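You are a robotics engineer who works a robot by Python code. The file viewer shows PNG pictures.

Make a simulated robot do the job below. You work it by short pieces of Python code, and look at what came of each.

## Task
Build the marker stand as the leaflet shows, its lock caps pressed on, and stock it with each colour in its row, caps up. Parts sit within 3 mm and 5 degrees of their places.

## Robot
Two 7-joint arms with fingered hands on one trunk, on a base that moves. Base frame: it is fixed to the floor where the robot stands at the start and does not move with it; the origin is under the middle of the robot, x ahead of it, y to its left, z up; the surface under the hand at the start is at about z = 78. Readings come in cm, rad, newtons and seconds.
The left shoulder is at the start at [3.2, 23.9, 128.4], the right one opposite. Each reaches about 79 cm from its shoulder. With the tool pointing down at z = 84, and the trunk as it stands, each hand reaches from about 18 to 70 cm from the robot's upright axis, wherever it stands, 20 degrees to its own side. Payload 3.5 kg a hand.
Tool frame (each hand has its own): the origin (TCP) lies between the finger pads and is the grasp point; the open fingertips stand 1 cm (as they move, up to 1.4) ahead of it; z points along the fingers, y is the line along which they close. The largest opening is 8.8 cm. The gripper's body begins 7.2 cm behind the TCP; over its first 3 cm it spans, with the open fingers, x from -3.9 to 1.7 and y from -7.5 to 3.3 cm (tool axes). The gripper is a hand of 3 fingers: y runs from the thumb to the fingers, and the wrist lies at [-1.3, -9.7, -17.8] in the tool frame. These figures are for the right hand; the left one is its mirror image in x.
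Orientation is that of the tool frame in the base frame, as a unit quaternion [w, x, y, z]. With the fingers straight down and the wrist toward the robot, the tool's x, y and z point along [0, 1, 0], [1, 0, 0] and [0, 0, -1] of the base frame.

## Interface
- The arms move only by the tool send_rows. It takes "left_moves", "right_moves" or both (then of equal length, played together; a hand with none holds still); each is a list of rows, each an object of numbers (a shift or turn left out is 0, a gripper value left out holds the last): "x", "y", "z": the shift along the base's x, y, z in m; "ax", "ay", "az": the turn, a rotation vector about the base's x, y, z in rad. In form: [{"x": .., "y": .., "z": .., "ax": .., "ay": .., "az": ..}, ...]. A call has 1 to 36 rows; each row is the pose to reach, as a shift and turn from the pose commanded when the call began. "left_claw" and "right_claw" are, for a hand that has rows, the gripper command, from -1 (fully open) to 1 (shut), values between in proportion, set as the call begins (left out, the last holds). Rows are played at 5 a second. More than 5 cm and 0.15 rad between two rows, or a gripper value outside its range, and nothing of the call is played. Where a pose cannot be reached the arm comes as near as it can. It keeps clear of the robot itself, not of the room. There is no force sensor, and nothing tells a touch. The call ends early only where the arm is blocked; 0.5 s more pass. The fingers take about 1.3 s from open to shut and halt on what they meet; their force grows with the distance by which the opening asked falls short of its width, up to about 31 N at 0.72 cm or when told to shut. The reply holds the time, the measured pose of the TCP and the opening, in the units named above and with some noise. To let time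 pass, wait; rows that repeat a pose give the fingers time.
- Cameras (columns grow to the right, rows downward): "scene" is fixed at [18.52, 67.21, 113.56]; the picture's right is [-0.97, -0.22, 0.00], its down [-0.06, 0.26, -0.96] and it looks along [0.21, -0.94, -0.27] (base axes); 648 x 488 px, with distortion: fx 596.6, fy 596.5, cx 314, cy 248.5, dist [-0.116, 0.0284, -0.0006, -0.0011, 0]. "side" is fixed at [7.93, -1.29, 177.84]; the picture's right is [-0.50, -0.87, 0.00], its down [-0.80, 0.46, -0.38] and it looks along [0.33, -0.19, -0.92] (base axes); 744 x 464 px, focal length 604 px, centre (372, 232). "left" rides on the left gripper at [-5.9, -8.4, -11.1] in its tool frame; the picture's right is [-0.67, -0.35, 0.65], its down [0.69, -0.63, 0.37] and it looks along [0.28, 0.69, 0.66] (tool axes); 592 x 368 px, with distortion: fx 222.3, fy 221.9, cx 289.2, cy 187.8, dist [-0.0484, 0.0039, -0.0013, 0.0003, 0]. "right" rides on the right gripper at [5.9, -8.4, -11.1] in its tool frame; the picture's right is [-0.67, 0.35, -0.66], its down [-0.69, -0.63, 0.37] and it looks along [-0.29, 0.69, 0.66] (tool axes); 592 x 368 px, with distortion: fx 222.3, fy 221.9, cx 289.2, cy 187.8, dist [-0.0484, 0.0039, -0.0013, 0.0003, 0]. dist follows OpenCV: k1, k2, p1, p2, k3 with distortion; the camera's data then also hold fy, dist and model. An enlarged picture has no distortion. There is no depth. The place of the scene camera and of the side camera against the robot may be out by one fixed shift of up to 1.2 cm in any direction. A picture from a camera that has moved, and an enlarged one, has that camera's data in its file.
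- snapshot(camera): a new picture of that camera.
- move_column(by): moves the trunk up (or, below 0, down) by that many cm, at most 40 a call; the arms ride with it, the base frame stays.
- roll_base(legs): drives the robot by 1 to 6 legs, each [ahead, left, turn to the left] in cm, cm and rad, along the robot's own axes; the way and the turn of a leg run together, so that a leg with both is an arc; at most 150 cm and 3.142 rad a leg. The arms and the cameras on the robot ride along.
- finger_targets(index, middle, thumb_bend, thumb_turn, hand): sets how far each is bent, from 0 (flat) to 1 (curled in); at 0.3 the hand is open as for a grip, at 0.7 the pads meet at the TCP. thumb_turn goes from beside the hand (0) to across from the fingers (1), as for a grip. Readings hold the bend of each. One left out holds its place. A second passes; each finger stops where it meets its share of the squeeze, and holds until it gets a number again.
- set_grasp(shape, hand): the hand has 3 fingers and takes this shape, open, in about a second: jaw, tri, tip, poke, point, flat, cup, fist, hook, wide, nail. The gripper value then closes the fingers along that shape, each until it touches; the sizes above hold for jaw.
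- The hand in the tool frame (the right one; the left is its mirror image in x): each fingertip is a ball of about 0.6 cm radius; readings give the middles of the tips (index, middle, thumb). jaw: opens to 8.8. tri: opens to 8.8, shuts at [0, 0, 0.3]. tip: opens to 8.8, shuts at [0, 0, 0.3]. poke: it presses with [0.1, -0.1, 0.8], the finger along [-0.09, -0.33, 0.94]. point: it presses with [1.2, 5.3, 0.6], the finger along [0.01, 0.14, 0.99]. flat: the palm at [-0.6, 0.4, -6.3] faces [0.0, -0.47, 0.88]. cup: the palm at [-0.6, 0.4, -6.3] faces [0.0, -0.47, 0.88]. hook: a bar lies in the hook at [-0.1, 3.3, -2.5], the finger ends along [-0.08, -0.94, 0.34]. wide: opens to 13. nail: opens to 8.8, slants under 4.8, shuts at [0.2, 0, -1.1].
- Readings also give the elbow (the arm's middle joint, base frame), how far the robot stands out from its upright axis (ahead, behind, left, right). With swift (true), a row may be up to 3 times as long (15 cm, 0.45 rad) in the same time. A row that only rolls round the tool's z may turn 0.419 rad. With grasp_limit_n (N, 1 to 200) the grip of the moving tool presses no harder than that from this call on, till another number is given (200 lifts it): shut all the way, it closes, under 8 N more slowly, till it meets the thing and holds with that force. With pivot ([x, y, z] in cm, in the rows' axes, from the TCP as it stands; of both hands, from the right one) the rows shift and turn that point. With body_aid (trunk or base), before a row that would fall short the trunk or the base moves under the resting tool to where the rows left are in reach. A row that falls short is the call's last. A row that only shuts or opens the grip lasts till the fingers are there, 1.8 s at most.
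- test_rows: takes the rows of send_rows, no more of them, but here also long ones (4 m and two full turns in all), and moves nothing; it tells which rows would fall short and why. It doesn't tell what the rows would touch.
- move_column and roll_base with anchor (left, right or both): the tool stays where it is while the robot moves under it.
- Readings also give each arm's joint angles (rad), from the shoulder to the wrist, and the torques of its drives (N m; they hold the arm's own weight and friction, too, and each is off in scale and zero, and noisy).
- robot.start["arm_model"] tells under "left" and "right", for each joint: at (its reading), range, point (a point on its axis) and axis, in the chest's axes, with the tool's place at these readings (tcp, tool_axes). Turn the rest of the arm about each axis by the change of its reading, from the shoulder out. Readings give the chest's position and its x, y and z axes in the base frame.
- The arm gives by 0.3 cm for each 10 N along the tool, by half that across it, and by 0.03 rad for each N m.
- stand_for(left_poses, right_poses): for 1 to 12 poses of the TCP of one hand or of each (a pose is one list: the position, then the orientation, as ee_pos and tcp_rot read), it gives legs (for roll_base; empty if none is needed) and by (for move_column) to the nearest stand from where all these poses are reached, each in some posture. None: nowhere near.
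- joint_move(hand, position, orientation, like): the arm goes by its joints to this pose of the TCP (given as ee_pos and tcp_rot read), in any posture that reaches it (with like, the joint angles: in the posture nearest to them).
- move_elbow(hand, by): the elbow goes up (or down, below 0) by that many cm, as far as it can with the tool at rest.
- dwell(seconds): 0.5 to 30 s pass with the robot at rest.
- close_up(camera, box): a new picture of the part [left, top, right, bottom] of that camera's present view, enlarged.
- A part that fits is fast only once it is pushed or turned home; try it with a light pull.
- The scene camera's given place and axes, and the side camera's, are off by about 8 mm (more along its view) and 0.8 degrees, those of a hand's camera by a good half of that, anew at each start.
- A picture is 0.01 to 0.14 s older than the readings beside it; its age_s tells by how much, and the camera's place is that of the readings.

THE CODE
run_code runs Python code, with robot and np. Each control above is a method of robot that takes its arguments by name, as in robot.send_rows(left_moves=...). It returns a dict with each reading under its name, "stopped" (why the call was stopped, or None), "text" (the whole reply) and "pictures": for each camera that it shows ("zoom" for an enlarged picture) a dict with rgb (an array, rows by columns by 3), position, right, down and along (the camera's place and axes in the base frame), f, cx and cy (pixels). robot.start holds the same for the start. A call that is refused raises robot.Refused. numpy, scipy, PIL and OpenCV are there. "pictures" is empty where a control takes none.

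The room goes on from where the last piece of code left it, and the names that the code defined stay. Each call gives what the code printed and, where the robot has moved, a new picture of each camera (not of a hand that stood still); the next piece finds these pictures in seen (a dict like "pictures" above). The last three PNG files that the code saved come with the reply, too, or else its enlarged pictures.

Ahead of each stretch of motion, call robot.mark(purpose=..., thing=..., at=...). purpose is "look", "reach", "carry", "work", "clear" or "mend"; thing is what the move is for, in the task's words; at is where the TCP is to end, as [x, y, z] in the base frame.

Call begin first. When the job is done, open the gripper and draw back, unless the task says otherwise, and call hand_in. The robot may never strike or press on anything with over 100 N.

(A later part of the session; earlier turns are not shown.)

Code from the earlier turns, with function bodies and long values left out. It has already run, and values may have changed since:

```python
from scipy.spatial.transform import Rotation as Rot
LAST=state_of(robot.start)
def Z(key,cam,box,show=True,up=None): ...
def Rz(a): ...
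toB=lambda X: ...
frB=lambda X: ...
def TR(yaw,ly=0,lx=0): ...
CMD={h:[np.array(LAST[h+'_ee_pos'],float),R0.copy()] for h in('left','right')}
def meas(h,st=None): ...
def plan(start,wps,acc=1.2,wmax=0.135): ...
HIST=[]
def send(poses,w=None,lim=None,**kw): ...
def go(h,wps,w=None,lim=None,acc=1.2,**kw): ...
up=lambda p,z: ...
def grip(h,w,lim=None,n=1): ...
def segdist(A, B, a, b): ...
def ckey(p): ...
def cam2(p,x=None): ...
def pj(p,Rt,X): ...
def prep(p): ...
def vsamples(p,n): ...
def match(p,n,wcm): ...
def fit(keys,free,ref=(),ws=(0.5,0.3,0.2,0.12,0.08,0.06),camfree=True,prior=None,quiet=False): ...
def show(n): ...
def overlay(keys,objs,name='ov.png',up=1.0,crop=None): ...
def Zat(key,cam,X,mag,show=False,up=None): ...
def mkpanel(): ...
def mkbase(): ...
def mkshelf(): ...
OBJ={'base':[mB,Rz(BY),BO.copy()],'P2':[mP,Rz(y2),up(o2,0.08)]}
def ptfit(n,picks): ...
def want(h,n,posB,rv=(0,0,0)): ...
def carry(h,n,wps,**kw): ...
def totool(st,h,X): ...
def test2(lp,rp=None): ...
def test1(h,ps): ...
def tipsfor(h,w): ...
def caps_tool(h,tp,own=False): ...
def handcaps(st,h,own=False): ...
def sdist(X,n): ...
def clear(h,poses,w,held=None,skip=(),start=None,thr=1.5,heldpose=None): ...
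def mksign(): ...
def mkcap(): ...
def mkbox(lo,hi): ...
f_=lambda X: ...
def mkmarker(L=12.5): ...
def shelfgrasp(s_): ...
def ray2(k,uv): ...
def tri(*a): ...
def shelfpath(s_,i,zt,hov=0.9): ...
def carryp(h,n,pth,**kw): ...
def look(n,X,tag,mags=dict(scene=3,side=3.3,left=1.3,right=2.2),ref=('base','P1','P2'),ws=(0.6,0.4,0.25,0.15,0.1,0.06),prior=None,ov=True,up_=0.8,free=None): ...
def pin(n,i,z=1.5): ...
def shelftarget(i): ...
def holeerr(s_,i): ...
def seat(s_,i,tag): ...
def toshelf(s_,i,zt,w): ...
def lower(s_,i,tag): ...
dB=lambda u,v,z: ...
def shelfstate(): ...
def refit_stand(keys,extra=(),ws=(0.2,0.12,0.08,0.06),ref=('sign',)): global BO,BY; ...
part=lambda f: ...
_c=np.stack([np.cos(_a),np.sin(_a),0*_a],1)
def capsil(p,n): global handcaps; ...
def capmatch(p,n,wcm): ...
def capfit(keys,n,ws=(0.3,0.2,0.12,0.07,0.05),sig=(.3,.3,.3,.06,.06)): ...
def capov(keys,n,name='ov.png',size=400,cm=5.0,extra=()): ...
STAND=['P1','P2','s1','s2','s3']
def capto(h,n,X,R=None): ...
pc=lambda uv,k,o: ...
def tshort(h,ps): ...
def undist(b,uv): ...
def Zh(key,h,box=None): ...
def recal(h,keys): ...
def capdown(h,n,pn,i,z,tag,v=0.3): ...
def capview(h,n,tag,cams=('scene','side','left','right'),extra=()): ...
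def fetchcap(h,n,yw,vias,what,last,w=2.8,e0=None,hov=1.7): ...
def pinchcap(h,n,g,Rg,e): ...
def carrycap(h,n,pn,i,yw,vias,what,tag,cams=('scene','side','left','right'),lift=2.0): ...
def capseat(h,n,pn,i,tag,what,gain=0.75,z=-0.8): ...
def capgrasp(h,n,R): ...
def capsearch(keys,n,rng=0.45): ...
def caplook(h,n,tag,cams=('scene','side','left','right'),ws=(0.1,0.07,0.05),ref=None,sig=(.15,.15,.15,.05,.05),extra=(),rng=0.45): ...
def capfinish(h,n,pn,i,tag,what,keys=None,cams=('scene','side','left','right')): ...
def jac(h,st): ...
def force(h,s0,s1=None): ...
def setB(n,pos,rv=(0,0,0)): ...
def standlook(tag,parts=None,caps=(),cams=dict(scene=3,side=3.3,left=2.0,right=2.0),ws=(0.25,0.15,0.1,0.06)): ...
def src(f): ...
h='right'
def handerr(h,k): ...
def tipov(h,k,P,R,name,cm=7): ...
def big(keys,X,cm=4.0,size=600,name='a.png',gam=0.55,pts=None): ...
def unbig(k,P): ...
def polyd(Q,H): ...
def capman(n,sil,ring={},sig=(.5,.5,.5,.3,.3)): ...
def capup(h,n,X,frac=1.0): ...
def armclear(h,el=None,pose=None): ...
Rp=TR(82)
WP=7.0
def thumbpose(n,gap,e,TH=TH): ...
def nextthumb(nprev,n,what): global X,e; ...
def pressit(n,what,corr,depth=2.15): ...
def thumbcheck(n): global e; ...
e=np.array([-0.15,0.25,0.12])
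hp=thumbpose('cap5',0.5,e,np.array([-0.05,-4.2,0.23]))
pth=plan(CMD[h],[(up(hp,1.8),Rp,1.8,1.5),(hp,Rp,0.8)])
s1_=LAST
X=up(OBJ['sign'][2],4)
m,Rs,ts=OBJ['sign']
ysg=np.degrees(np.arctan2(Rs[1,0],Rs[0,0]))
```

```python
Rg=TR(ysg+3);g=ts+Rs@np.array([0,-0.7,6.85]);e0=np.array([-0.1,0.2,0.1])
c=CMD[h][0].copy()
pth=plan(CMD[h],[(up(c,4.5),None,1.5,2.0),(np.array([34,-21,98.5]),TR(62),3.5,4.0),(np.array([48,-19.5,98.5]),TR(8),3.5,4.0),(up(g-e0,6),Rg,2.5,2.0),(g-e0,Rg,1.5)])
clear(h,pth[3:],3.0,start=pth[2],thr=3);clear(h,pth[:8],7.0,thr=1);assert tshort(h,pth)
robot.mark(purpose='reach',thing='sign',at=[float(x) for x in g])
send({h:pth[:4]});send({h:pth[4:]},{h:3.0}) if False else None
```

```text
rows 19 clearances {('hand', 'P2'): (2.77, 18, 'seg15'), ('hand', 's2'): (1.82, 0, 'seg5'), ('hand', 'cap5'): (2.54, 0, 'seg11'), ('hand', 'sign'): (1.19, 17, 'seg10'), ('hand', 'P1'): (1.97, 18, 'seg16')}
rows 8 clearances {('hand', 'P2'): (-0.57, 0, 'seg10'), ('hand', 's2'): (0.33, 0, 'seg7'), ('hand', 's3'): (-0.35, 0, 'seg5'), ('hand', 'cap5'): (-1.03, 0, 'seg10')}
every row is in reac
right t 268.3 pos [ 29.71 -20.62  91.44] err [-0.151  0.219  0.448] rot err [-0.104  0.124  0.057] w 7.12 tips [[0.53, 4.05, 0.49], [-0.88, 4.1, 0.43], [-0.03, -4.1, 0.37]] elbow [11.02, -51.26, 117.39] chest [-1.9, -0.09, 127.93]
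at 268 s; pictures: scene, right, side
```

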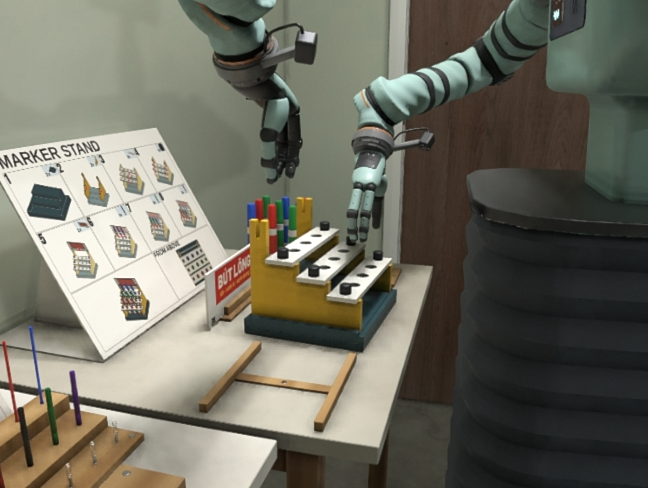

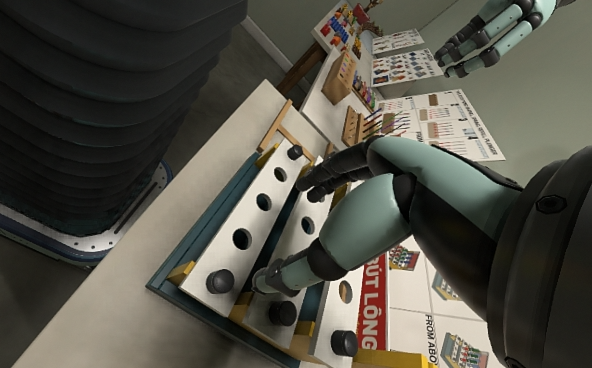

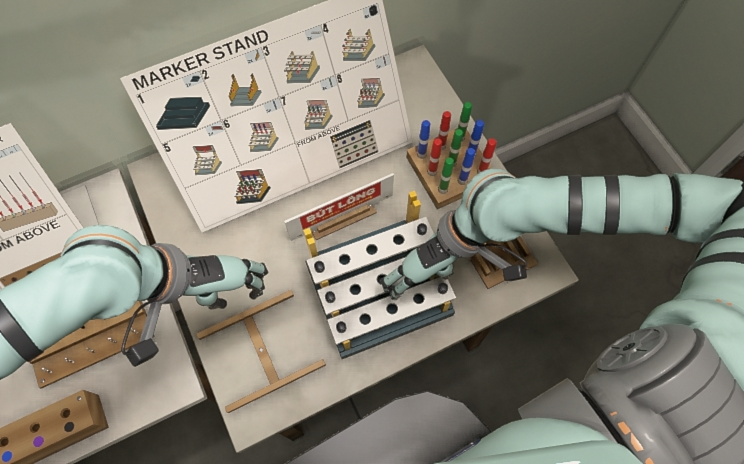

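```python
pth=plan(CMD[h],[(np.array([34,-21,98.5]),TR(62),3.5,4.0),(np.array([48,-19.5,98.5]),TR(8),3.5,4.0),(up(g-e0,6),Rg,2.5,2.0),(g-e0,Rg,1.5)])
clear(h,pth[:6],7.0,thr=2);assert tshort(h,pth)
send({h:pth},{h:3.0});armclear(h)
Zh('Hf',h);fit(['Hf'],[],['sign','base','P1','s1'],ws=(0.4,0.2,0.12,0.08,0.06));e=handerr(h,'Hf')
print('TCP vs target (sign axes)',(CMD[h][0]+e-g)@Rs)
Zat('u1','scene',g,4);tipov(h,'u1',[CMD[h][0]+e],meas(h)[1],'a.png');overlay(['Hf'],['sign','base','P1'],'ov.png',up=1.3)
```

```text
rows 6 clearances {}
every row is in reac
right t 272.4 pos [ 50.34 -18.57  85.64] err [0.018 0.336 0.309] rot err [ 0.405 -0.082 -0.101] w 2.89 tips [[0.51, 2.12, 0.3], [-0.88, 2.12, 0.33], [0.06, -2.2, 0.31]] elbow [19.82, -39.48, 108.44] chest [-1.77, 0.03, 128.03]
wrist [ 40.607 -19.941 103.417] {}
inliers []
 cam right [-0.146  0.014 -0.156] [-0.009 -0.251  0.161]
hand error [-0.074  0.281 -0.029] reading error [0.018 0.336 0.309]
TCP vs target (sign axes) [ 0.021  0.083 -0.128]
at 272 s; pictures: scene, right, side, a.png, ov.png
```

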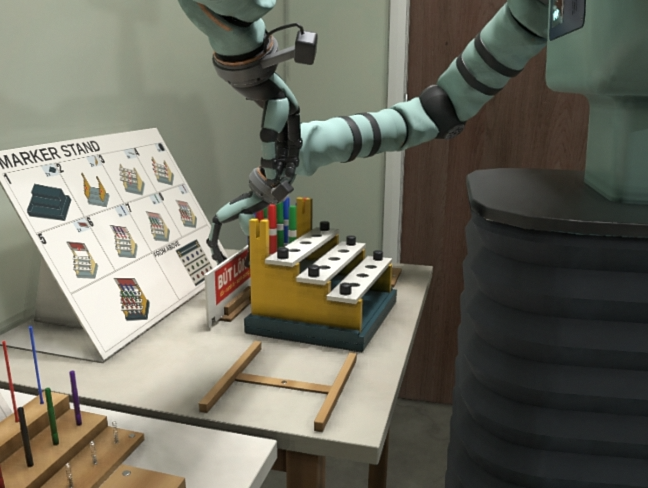

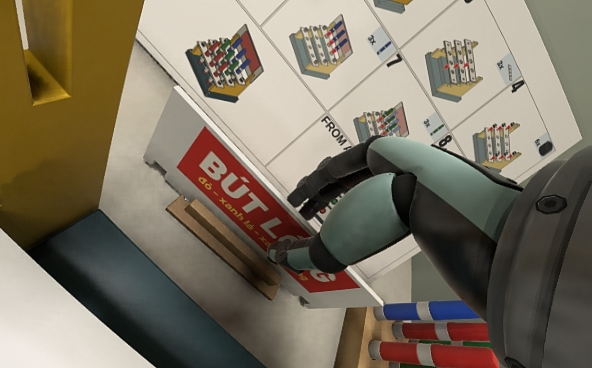

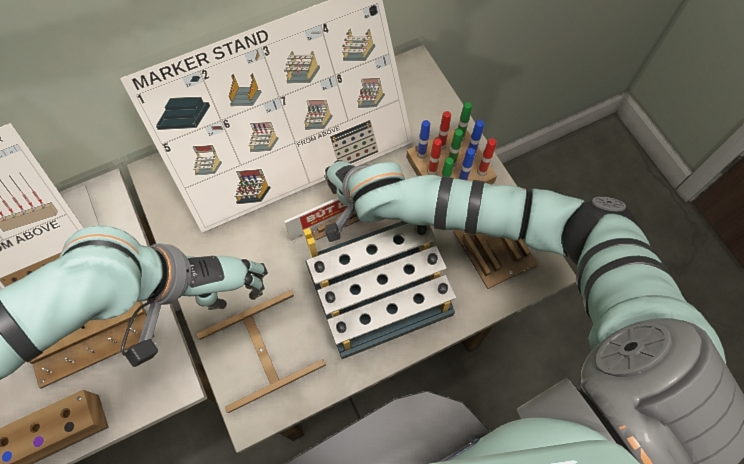

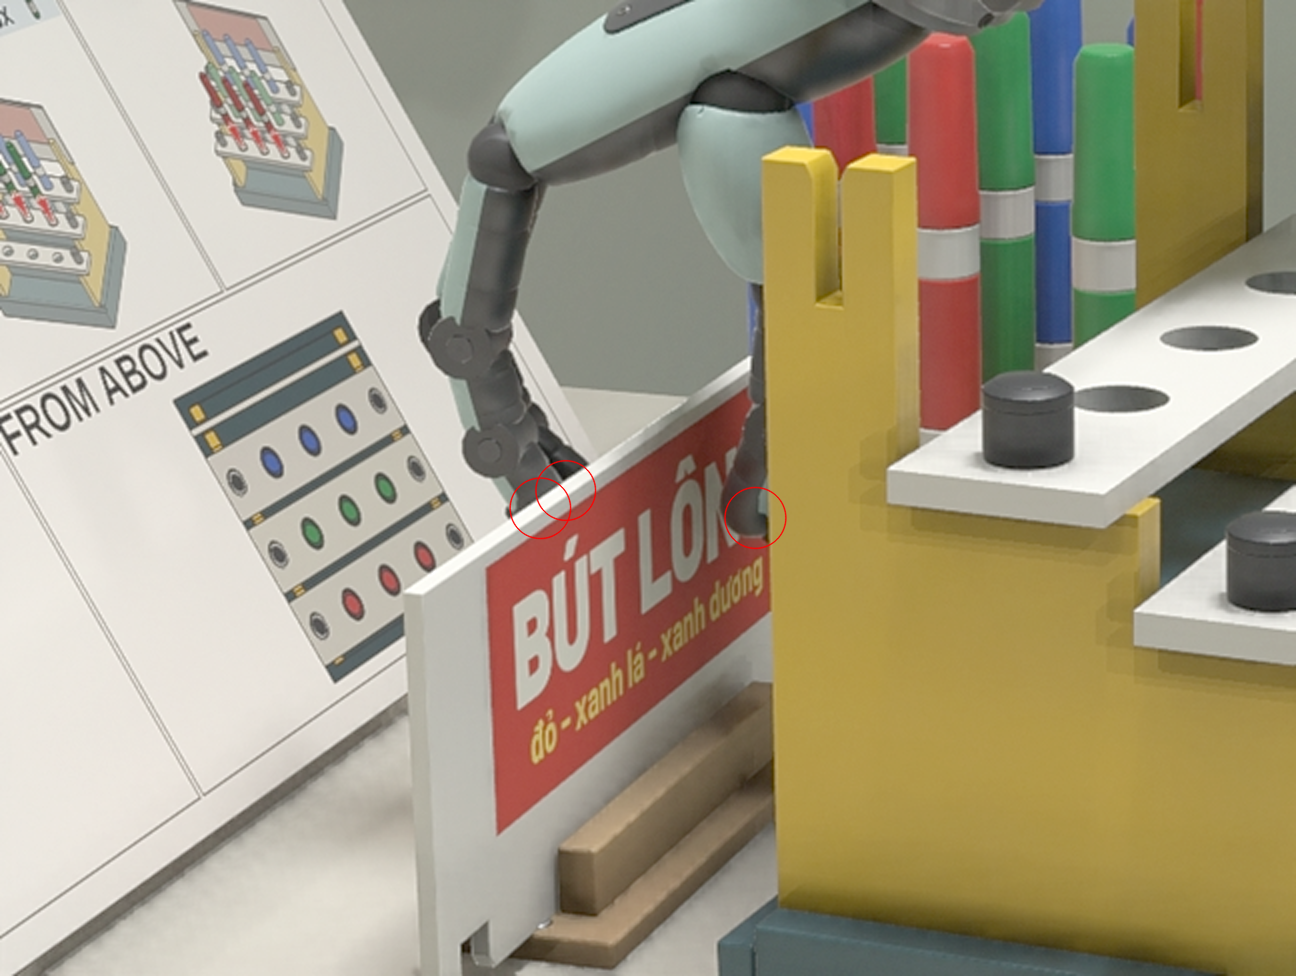

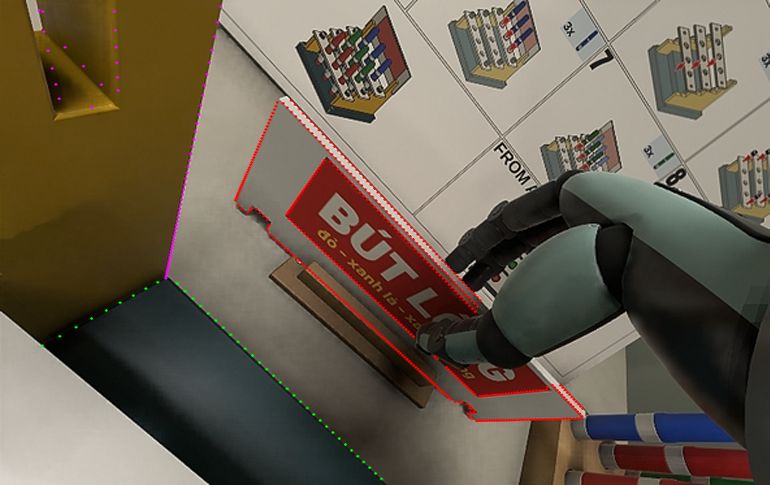

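```python
grip(h,0.0,lim=14,n=2)
if LAST[h+'_grip_width']>0.7: grip(h,None,n=3)
c=CMD[h][0].copy()
tg=want(h,'sign',[6.75,0,96.2]);print(tg[0])
pth=plan(CMD[h],[(up(c,3),None,0.8,0.5),(up(c,tg[0][2]-c[2]+0.8),None,3.0,3.0),(up(tg[0],0.6),tg[1],2.0,1.0),(tg[0],tg[1],1.0)],acc=0.8)
clear(h,pth,0.4,held='sign',thr=2.5,skip=['table']);assert tshort(h,pth)
robot.mark(purpose='carry',thing='sign',at=[float(x) for x in want(h,'sign',[6.75,0,90.98])[0]])
carryp(h,'sign',pth)
ks=look('sign',frB([6.75,0,97]),'n1',mags=dict(scene=3,side=3,left=1.5,right=1.15),ref=('base','P1','P2','s1','s2'),ws=(0.8,0.6,0.4,0.25,0.15,0.1,0.06))
```

```text
right t 274.2 pos [ 50.35 -18.62  85.63] err [0.028 0.286 0.299] rot err [ 0.405 -0.082 -0.101] w 0.02 tips [[0.49, 0.54, 0.3], [-0.99, 0.52, 0.4], [-0.01, -0.6, 0.23]] elbow [19.94, -39.17, 108.22] chest [-1.76, 0.02, 128.02]
[ 42.063 -18.859 102.949]
rows 16 clearances {('hand', 'P1'): (2.1, 0, 'seg16'), ('held', 'P2'): (1.76, 15), ('held', 'P1'): (1.8, 15)}
every row is in reac
right t 277.8 pos [ 41.85 -18.69 103.36] err [-0.213  0.169  0.411] rot err [-0.107  0.245 -0.084] w 0.02 tips [[0.28, 0.61, 0.32], [-1.09, 0.4, 0.42], [-0.11, -0.62, 0.37]] elbow [20.53, -44.6, 114.38] chest [-1.78, -0.0, 128.06]
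inliers [('n1scene', 'sign', 385, 0.94), ('n1side', 'sign', 260, 1.0), ('n1side', 'P1', 169, 0.47), ('n1side', 'P2', 52, 0.37), ('n1left', 'sign', 140, 0.97), ('n1right', 'sign', 495, 0.98)]
 cam left [ 0.108  0.058 -0.105] [0.08  0.065 0.04 ]
 cam right [ 0.014  0.01  -0.107] [ 0.055  0.055 -0.038]
sign in stand frame [ 6.469 -0.413 96.394] rotvec deg [-1.384  2.091 -5.704]
at 278 s; pictures: scene, right, side, ov1.png, ov2.png
```

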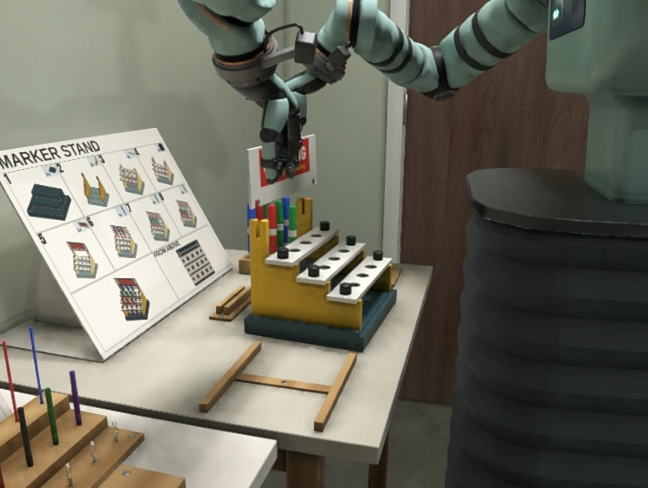

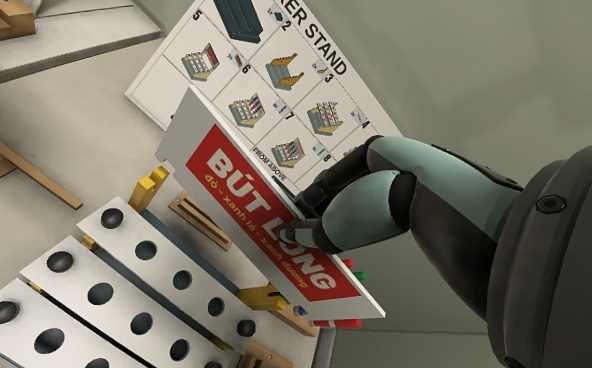

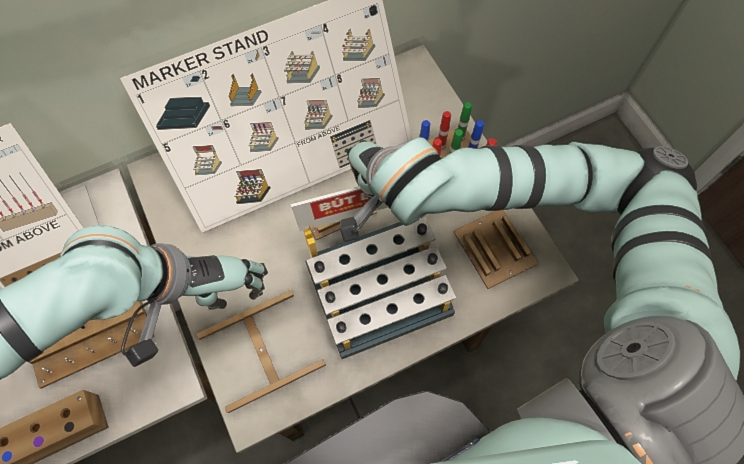

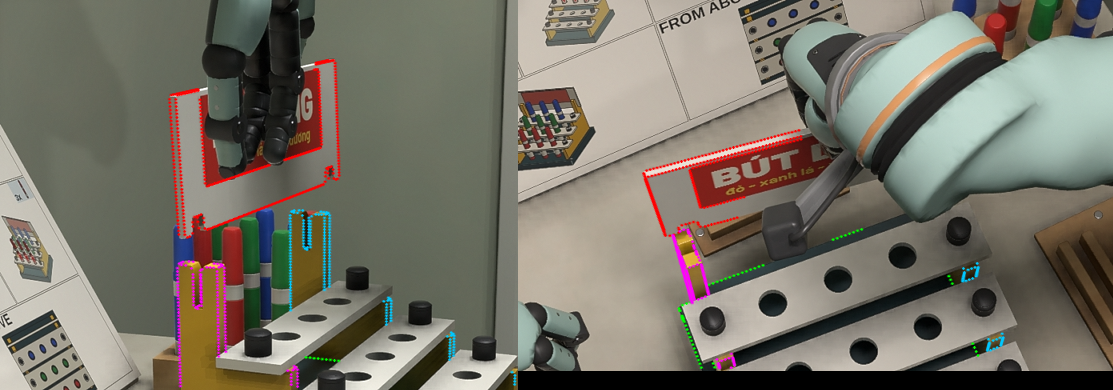

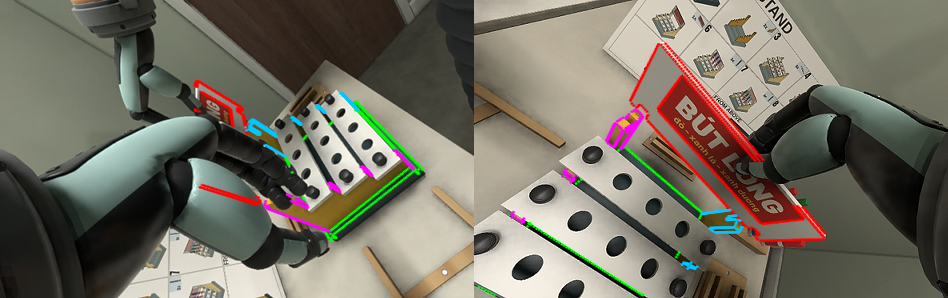

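```python
Zat('n1s2','scene',frB([0,0,86.5]),3);Zat('n1d2','side',frB([0,0,86.5]),3.3)
fit(ks+['n1s2','n1d2'],STAND+['sign'],['base'],ws=(0.25,0.15,0.1,0.06))
def slot(pn,z): m,R,t=OBJ[pn];return t+R@np.array([6.775,0,z])
def signerr():
    m,R,t=OBJ['sign']
    for pn,v in(('P1',8.5),('P2',-8.5)): print(pn,'notch bottom vs slot top',(t+R@np.array([0,v,0])-slot(pn,15.24))@Rz(BY))
def signto(z):
    a,b=toB(slot('P1',14)),toB(slot('P2',14));mid=(a+b)/2;yw=-np.degrees(np.arctan2(a[0]-b[0],a[1]-b[1]))
    return want(h,'sign',[mid[0],mid[1],z],(0,0,yw))
signerr();print(toB(slot('P1',15.24)),toB(slot('P2',15.24)),toB(slot('P1',12.74)),toB(slot('P2',12.74)))
tg=signto(94.85);carry(h,'sign',[(up(tg[0],0.8),tg[1],0.6,0.4),(tg[0],tg[1],0.4)])
ks=look('sign',frB([6.75,0,96]),'n2',mags=dict(scene=3.5,side=3,left=1.5,right=1.15),ref=('base','P1','P2','s1','s2'),ws=(0.4,0.25,0.15,0.1,0.06),ov=False);signerr()
Zat('a','scene',frB([6.75,0,95]),6,show=True);Zat('b','right',frB([6.75,8.5,94.5]),5,show=True);Zat('c','right',frB([6.75,-8.5,94.5]),5,show=True)
```

```text
inliers [('n1scene', 'P1', 153, 0.92), ('n1scene', 'P2', 183, 0.9), ('n1scene', 's1', 408, 0.97), ('n1scene', 's2', 324, 0.98), ('n1scene', 's3', 145, 0.97), ('n1scene', 'sign', 382, 0.91), ('n1side', 'P1', 187, 0.87), ('n1side', 'P2', 52, 0.96), ('n1side', 's1', 362, 0.89), ('n1side', 's2', 254, 0.87), ('n1side', 's3', 27, 0.89), ('n1side', 'sign', 260, 0.99), ('n1left', 'P1', 207, 0.87), ('n1left', 'P2', 229, 0.69), ('n1left', 's1', 391, 0.78), ('n1left', 's2', 419, 0.98), ('n1left', 's3', 420, 0.97), ('n1left', 'sign', 139, 0.96), ('n1right', 'P1', 208, 0.95), ('n1right', 'P2', 158, 0.88), ('n1right', 's1', 407, 0.87), ('n1right', 's2', 371, 0.97), ('n1right', 's3', 212, 1.0), ('n1right', 'sign', 496, 0.98), ('n1s2',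 'P1', 259, 0.94), ('n1s2', 'P2', 228, 0.96), ('n1s2', 's1', 408, 0.98), ('n1s2', 's2', 403, 0.98), ('n1s2', 's3', 416, 0.98), ('n1s2', 'sign', 134, 0.97), ('n1d2', 'P1', 227, 0.89), ('n1d2', 'P2', 106, 0.94), ('n1d2', 's1', 361, 0.88), ('n1d2', 's2', 422, 0.9), ('n1d2', 's3', 423, 0.89), ('n1d2', 'sign', 140, 0.95)]
 cam left [ 0.122 -0.001 -0.083] [0.117 0.096 0.067]
 cam right [ 0.019 -0.004 -0.13 ] [-0.005  0.023  0.006]
P1 in stand frame [ 0.022  8.537 79.226] rotvec deg [0.285 0.088 0.135]
P2 in stand frame [ 0.006 -8.581 79.254] rotvec deg [-0.678 -0.053 -0.168]
s1 in stand frame [ 3.273 -0.039 88.888] rotvec deg [-0.162 -0.491 -0.174]
s2 in stand frame [-1.255 -0.043 86.888] rotvec deg [-0.164 -0.593 -0.031]
s3 in stand frame [-5.689  0.081 84.883] rotvec deg [-0.143 -0.757 -0.189]
sign in stand frame [ 6.483 -0.424 96.398] rotvec deg [-1.445  2.013 -5.69 ]
P1 notch bottom vs slot top [ 0.502 -0.446  1.714]
P2 notch bottom vs slot top [-1.123 -0.46   2.127]
[ 6.82   8.477 94.455] [ 6.768 -8.42  94.499] [ 6.816  8.49  91.955] [ 6.77 -8.45 92.  ]
right t 279.1 pos [ 42.17 -18.36 101.69] err [-0.067  0.208  0.292] rot err [ 0.349  0.194 -0.172] w 0.02 tips [[0.38, 0.62, 0.31], [-1.01, 0.37, 0.34], [-0.11, -0.62, 0.37]] elbow [18.42, -45.33, 113.79] chest [-1.8, -0.0, 128.06]
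inliers [('n2scene', 'sign', 352, 0.96), ('n2side', 'sign', 303, 0.91), ('n2left', 'sign', 98, 0.95), ('n2right', 'sign', 496, 0.99)]
 cam right [ 0.143 -0.015 -0.157] [0.082 0.044 0.059]
 cam left [ 0.109  0.021 -0.064] [0.124 0.04  0.032]
sign in stand frame [ 6.719  0.32  94.838] rotvec deg [1.728 0.814 1.917]
P1 notch bottom vs slot top [-0.383  0.334  0.641]
P2 notch bottom vs slot top [0.234 0.249 0.08 ]
at 279 s; pictures: scene, right, side, a.png, b.png, c.png
```

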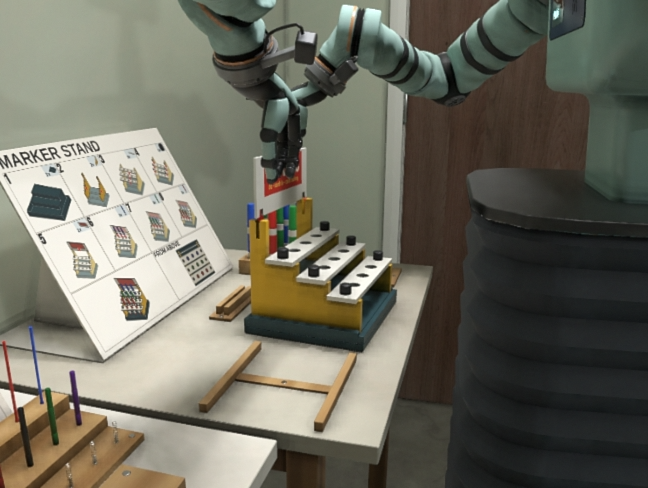

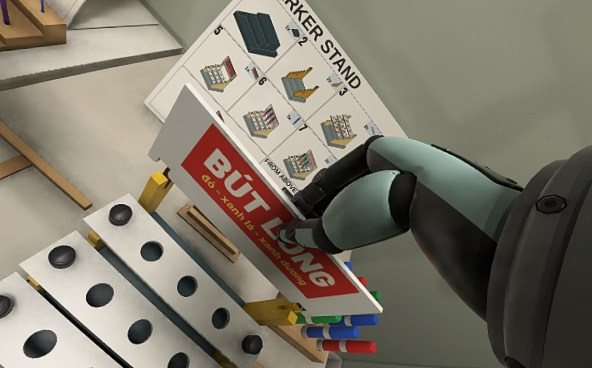

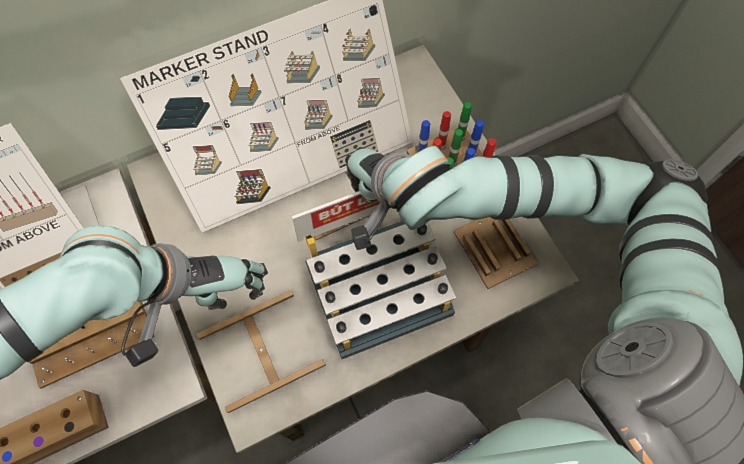

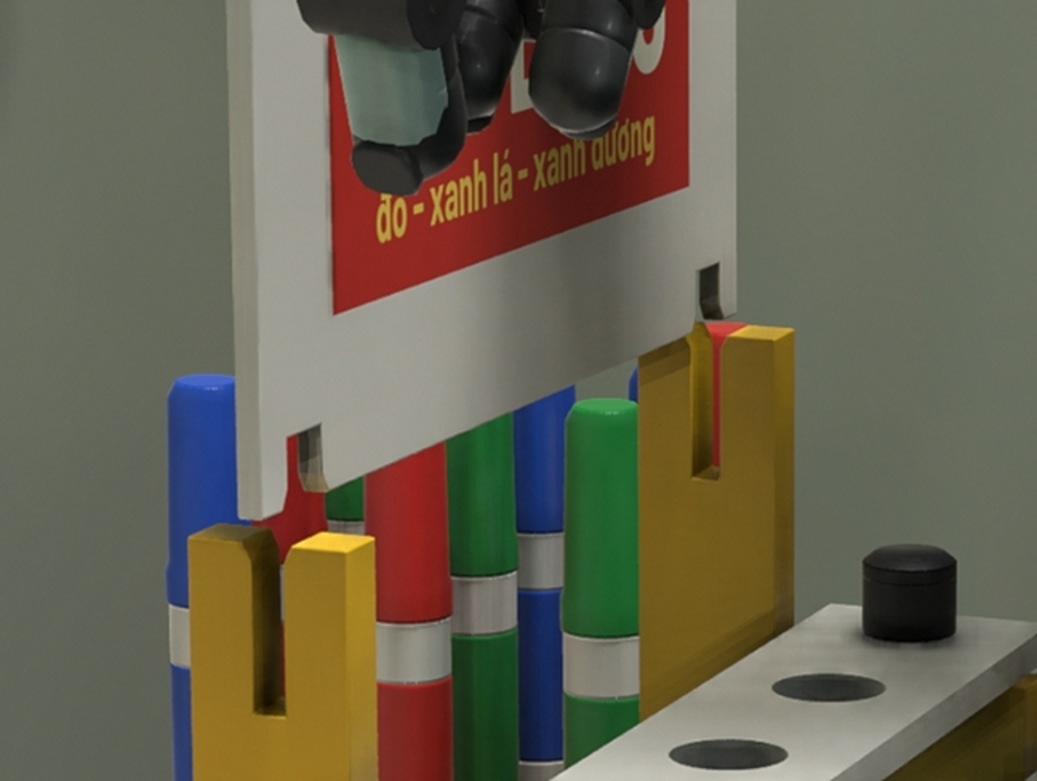

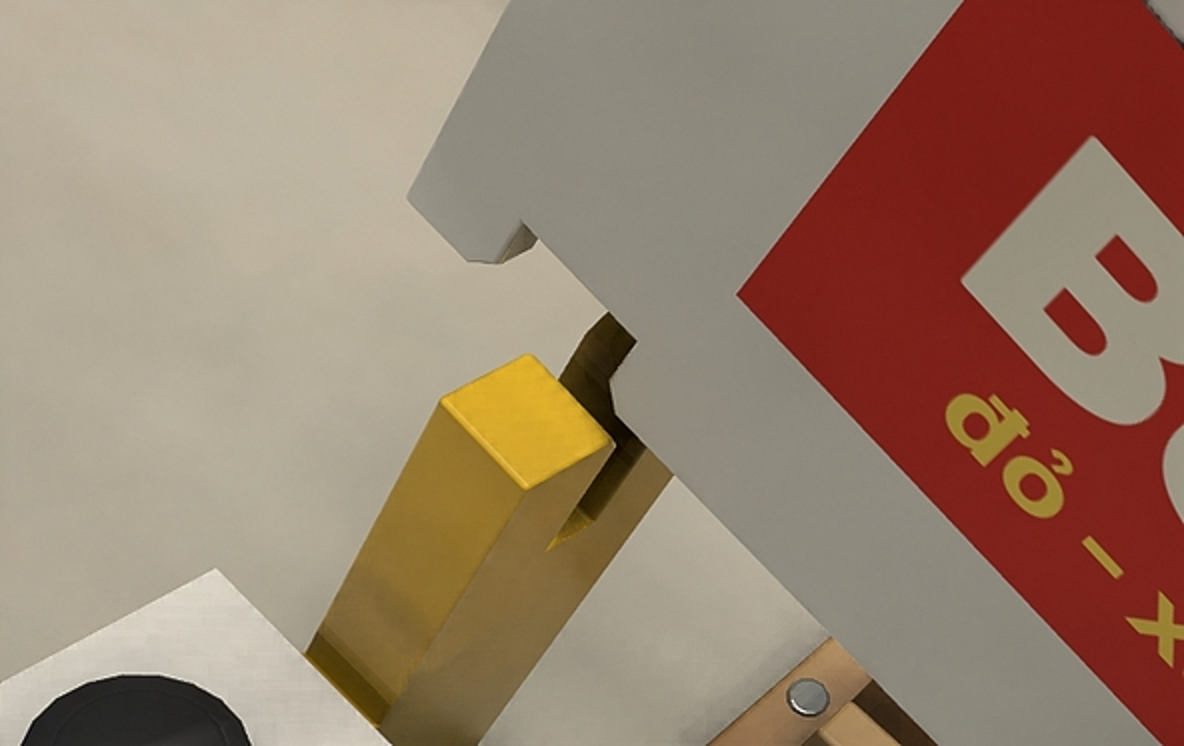

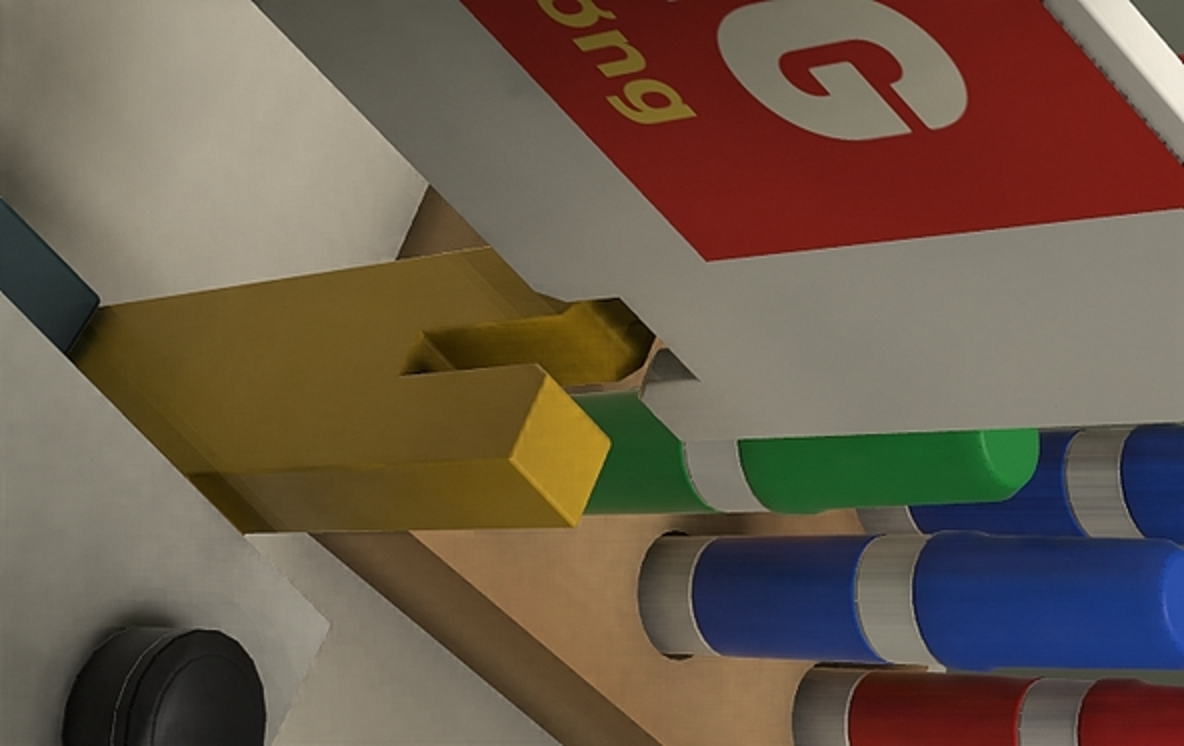

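```python
tg=signto(94.75);carry(h,'sign',[(tg[0],tg[1],0.15)])
print(len(plan((CMD[h][0]+[0,.2,0],CMD[h][1]),[(tg[0],tg[1],0.15)])))
ks=look('sign',frB([6.75,0,96]),'n3',mags=dict(scene=3.5,side=3,left=1.5,right=1.15),ref=('base','P1','P2','s1','s2'),ws=(0.3,0.2,0.15,0.1,0.06),ov=False);signerr()
Zat('a','scene',frB([6.75,0,95]),6,show=True)
```

```text
right t 279.7 pos [ 41.92 -18.57 101.76] err [-0.254  0.096  0.422] rot err [0.107 0.117 0.002] w 0.02 tips [[0.38, 0.62, 0.31], [-0.89, 0.5, 0.43], [-0.11, -0.62, 0.37]] elbow [19.24, -44.8, 113.41] chest [-1.8, 0.03, 128.06]
2
inliers [('n3scene', 'sign', 348, 0.99), ('n3side', 'sign', 294, 0.98), ('n3left', 'sign', 100, 0.96), ('n3right', 'sign', 486, 0.98)]
 cam left [ 0.113  0.002 -0.066] [0.132 0.077 0.073]
 cam right [ 0.001  0.096 -0.155] [-0.007 -0.001  0.023]
sign in stand frame [ 6.762  0.012 94.726] rotvec deg [0.336 0.212 1.421]
P1 notch bottom vs slot top [-0.269  0.032  0.321]
P2 notch bottom vs slot top [ 0.205 -0.065  0.176]
at 280 s; pictures: scene, side, a.png
```

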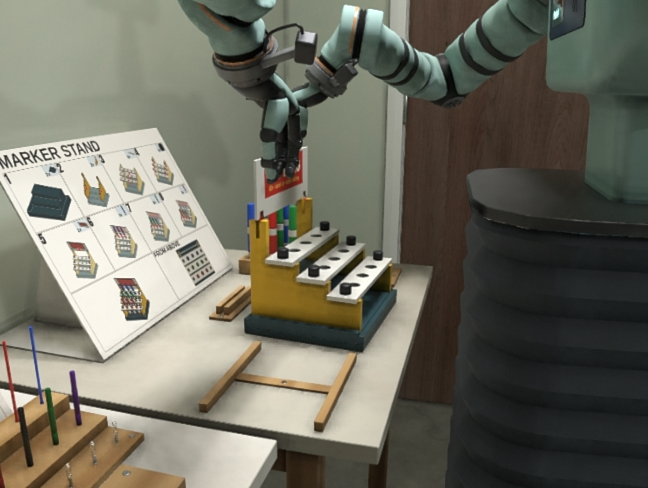

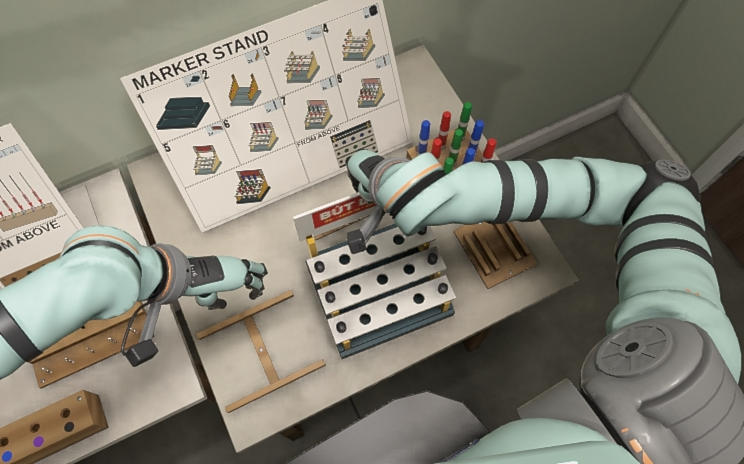

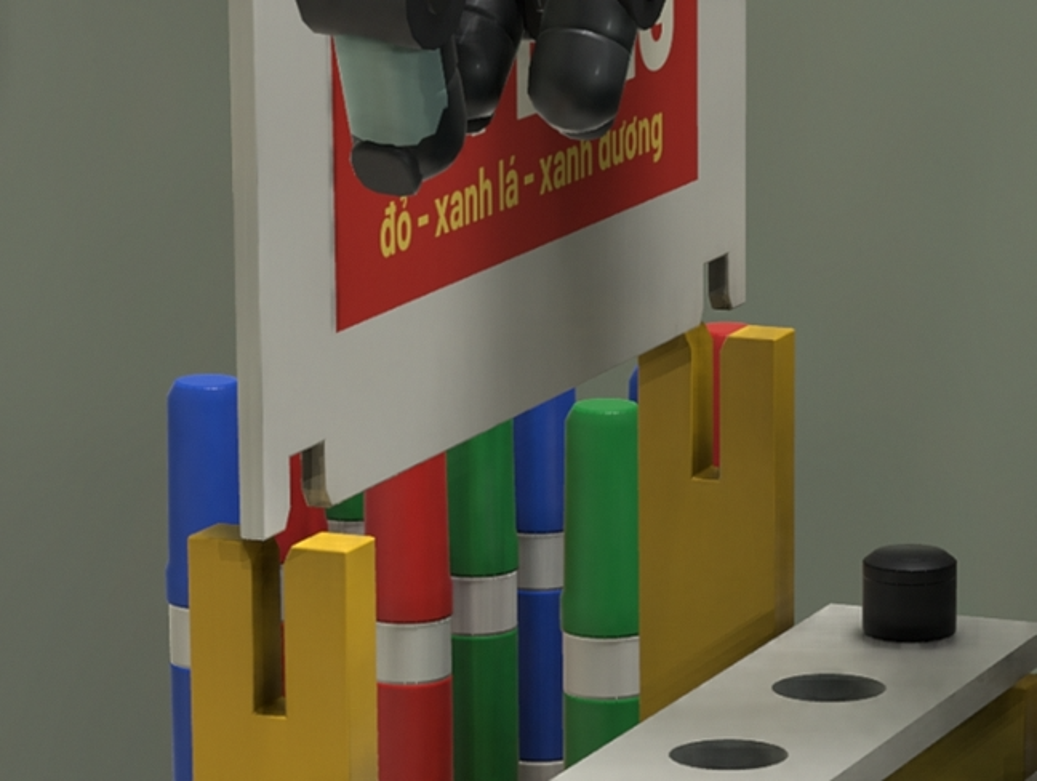

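```python
def signto(z,lead=0):
    a,b=toB(slot('P1',14)),toB(slot('P2',14));mid=(a+b)/2;yw=-np.degrees(np.arctan2(a[0]-b[0],a[1]-b[1]))
    return want(h,'sign',[mid[0],mid[1],z],(0,0,yw+lead))
tg=signto(93.8,-0.7);carry(h,'sign',[(tg[0],tg[1],0.3)])
ks=look('sign',frB([6.75,0,96]),'n4',mags=dict(scene=3.5,side=3,left=1.5,right=1.15),ref=('base','P1','P2','s1','s2'),ws=(0.3,0.2,0.15,0.1,0.06),ov=False);signerr()
Zat('a','scene',frB([6.75,0,95]),6,show=True)
```

```text
right t 280.9 pos [ 42.02 -18.48 100.78] err [-0.141  0.138  0.363] rot err [ 0.189 -0.055  0.18 ] w 0.02 tips [[0.38, 0.62, 0.31], [-0.89, 0.5, 0.43], [-0.11, -0.62, 0.37]] elbow [19.18, -44.37, 112.77] chest [-1.8, -0.0, 128.06]
inliers [('n4scene', 'sign', 360, 0.98), ('n4side', 'sign', 286, 0.99), ('n4left', 'sign', 100, 0.98), ('n4right', 'sign', 487, 0.99)]
 cam left [ 0.104  0.006 -0.073] [0.122 0.055 0.073]
 cam right [ 0.046 -0.006 -0.18 ] [ 0.068  0.053 -0.016]
sign in stand frame [ 6.831  0.067 93.903] rotvec deg [ 0.241 -0.132 -0.742]
P1 notch bottom vs slot top [ 0.121  0.089 -0.516]
P2 notch bottom vs slot top [-0.047 -0.012 -0.632]
at 281 s; pictures: scene, right, side, a.png
```

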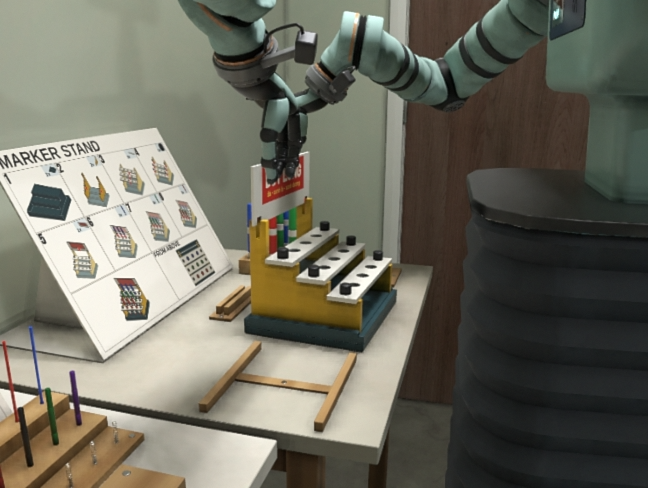

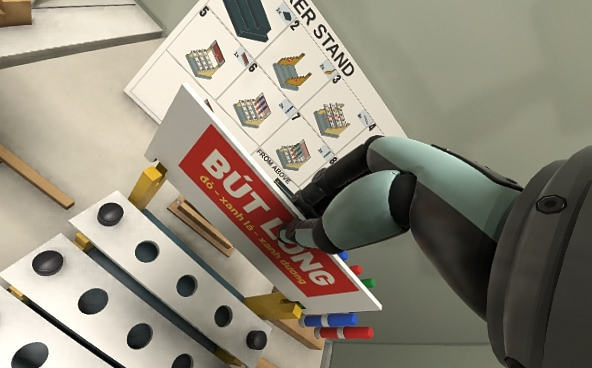

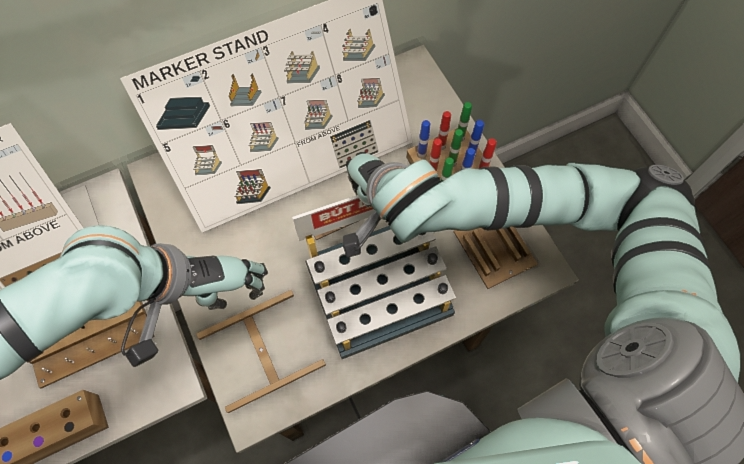

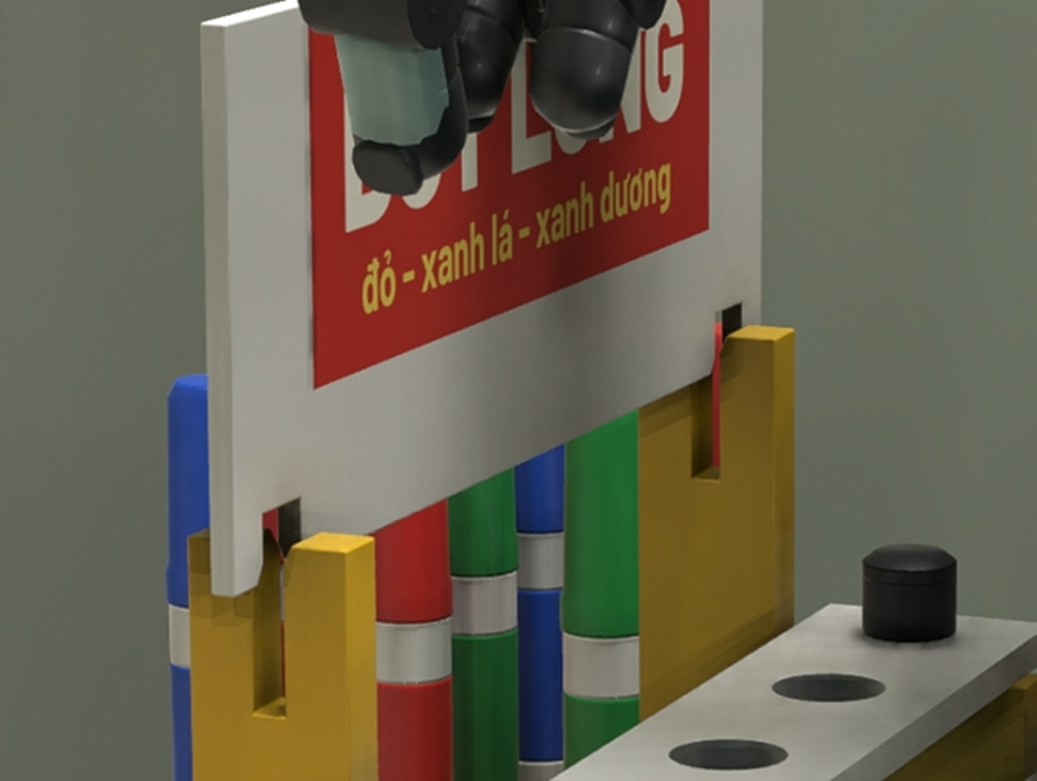

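```python
s0=LAST;t1=signto(93.55,-0.1);t2=signto(91.0,-0.1)
robot.mark(purpose='work',thing='sign, into the slots of the posts',at=[float(x) for x in t2[0]])
carry(h,'sign',[(t1[0],t1[1],0.2,0.1),(t2[0],t2[1],0.4)],acc=0.3);print('force',force(h,s0))
ks=look('sign',frB([6.75,0,94]),'n5',mags=dict(scene=3.5,side=3,left=1.5,right=1.15),ref=('base','P1','P2','s1','s2'),ws=(0.3,0.2,0.15,0.1,0.06),ov=False);signerr()
Zat('a','scene',frB([6.75,0,93.5]),6,show=True)
```

```text
right t 283.0 pos [ 41.88 -18.49  97.83] err [-0.263  0.141  0.313] rot err [0.087 0.118 0.019] w 0.02 tips [[0.38, 0.62, 0.31], [-0.89, 0.5, 0.43], [-0.11, -0.62, 0.37]] elbow [18.08, -44.05, 111.89] chest [-1.81, 0.01, 128.06]
force [ 2.9    1.822 -0.707]
inliers [('n5scene', 'sign', 412, 0.97), ('n5side', 'sign', 275, 0.98), ('n5left', 'sign', 95, 0.85), ('n5right', 'sign', 458, 0.96)]
 cam right [-0.02   0.067 -0.272] [-0.007 -0.006  0.014]
 cam left [ 0.108  0.018 -0.079] [0.118 0.057 0.07 ]
sign in stand frame [ 6.751 -0.003 90.993] rotvec deg [-0.078 -0.216 -0.131]
P1 notch bottom vs slot top [-0.05   0.02  -3.474]
P2 notch bottom vs slot top [-0.036 -0.083 -3.495]
at 283 s; pictures: scene, right, side, a.png
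```

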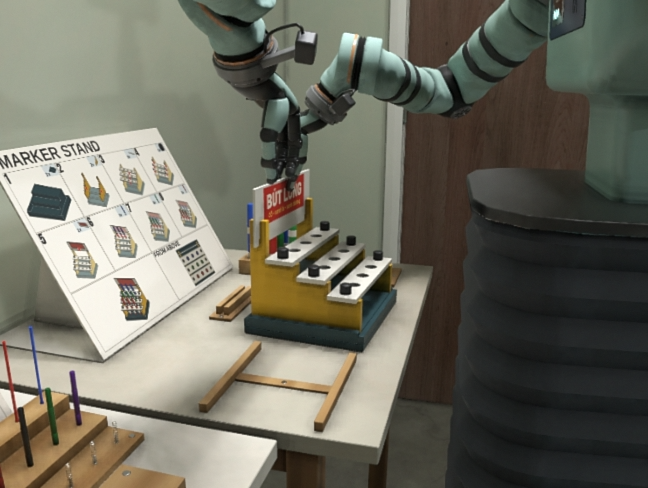

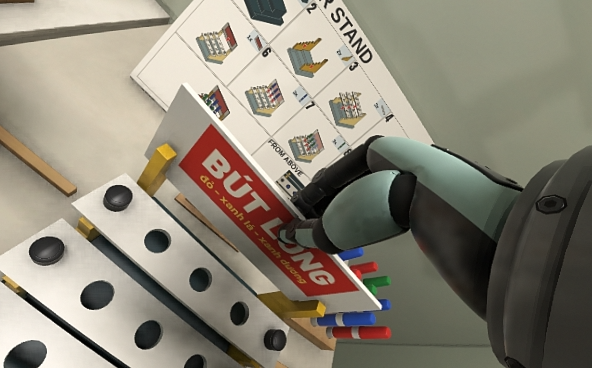

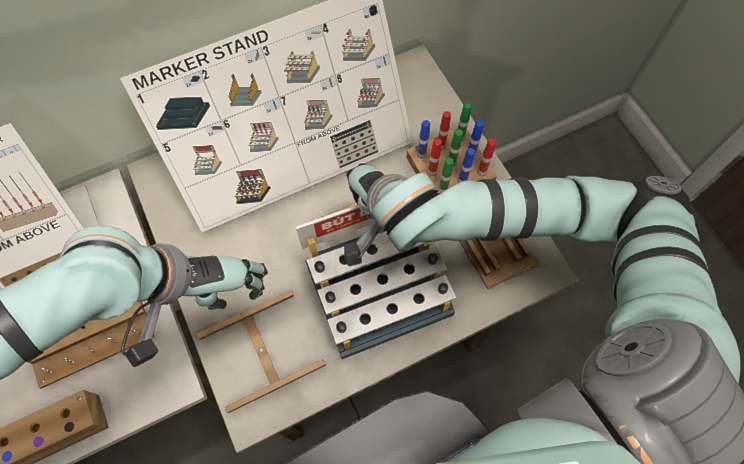

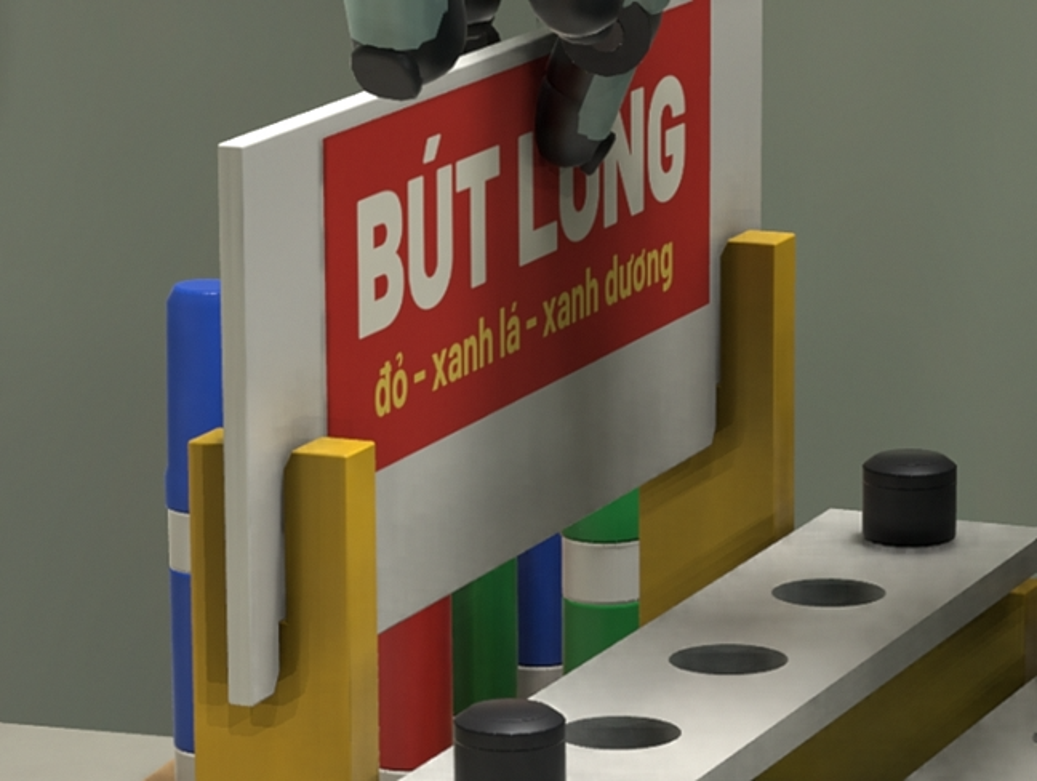

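```python
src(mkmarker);print(OBJ['mk1'][0].cyls, OBJ['blk'][0].boxes)
MK=['mk%d'%i for i in range(1,10)]
Zat('m1','side',[49,-40,86],5);Zat('m2','right',[49,-40,86],3.5)
overlay(['m1','m2'],MK,'ov.png',up=1.3)
Z('lf','side',[125,60,300,215],show=True)
```

```text
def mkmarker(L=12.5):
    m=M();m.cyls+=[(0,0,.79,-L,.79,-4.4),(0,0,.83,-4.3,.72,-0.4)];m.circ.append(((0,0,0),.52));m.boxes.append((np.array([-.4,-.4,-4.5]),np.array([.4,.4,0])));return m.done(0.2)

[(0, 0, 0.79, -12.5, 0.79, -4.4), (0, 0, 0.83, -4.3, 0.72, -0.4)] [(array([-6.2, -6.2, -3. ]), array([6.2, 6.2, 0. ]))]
at 283 s; pictures: ov.png, lf.png
```

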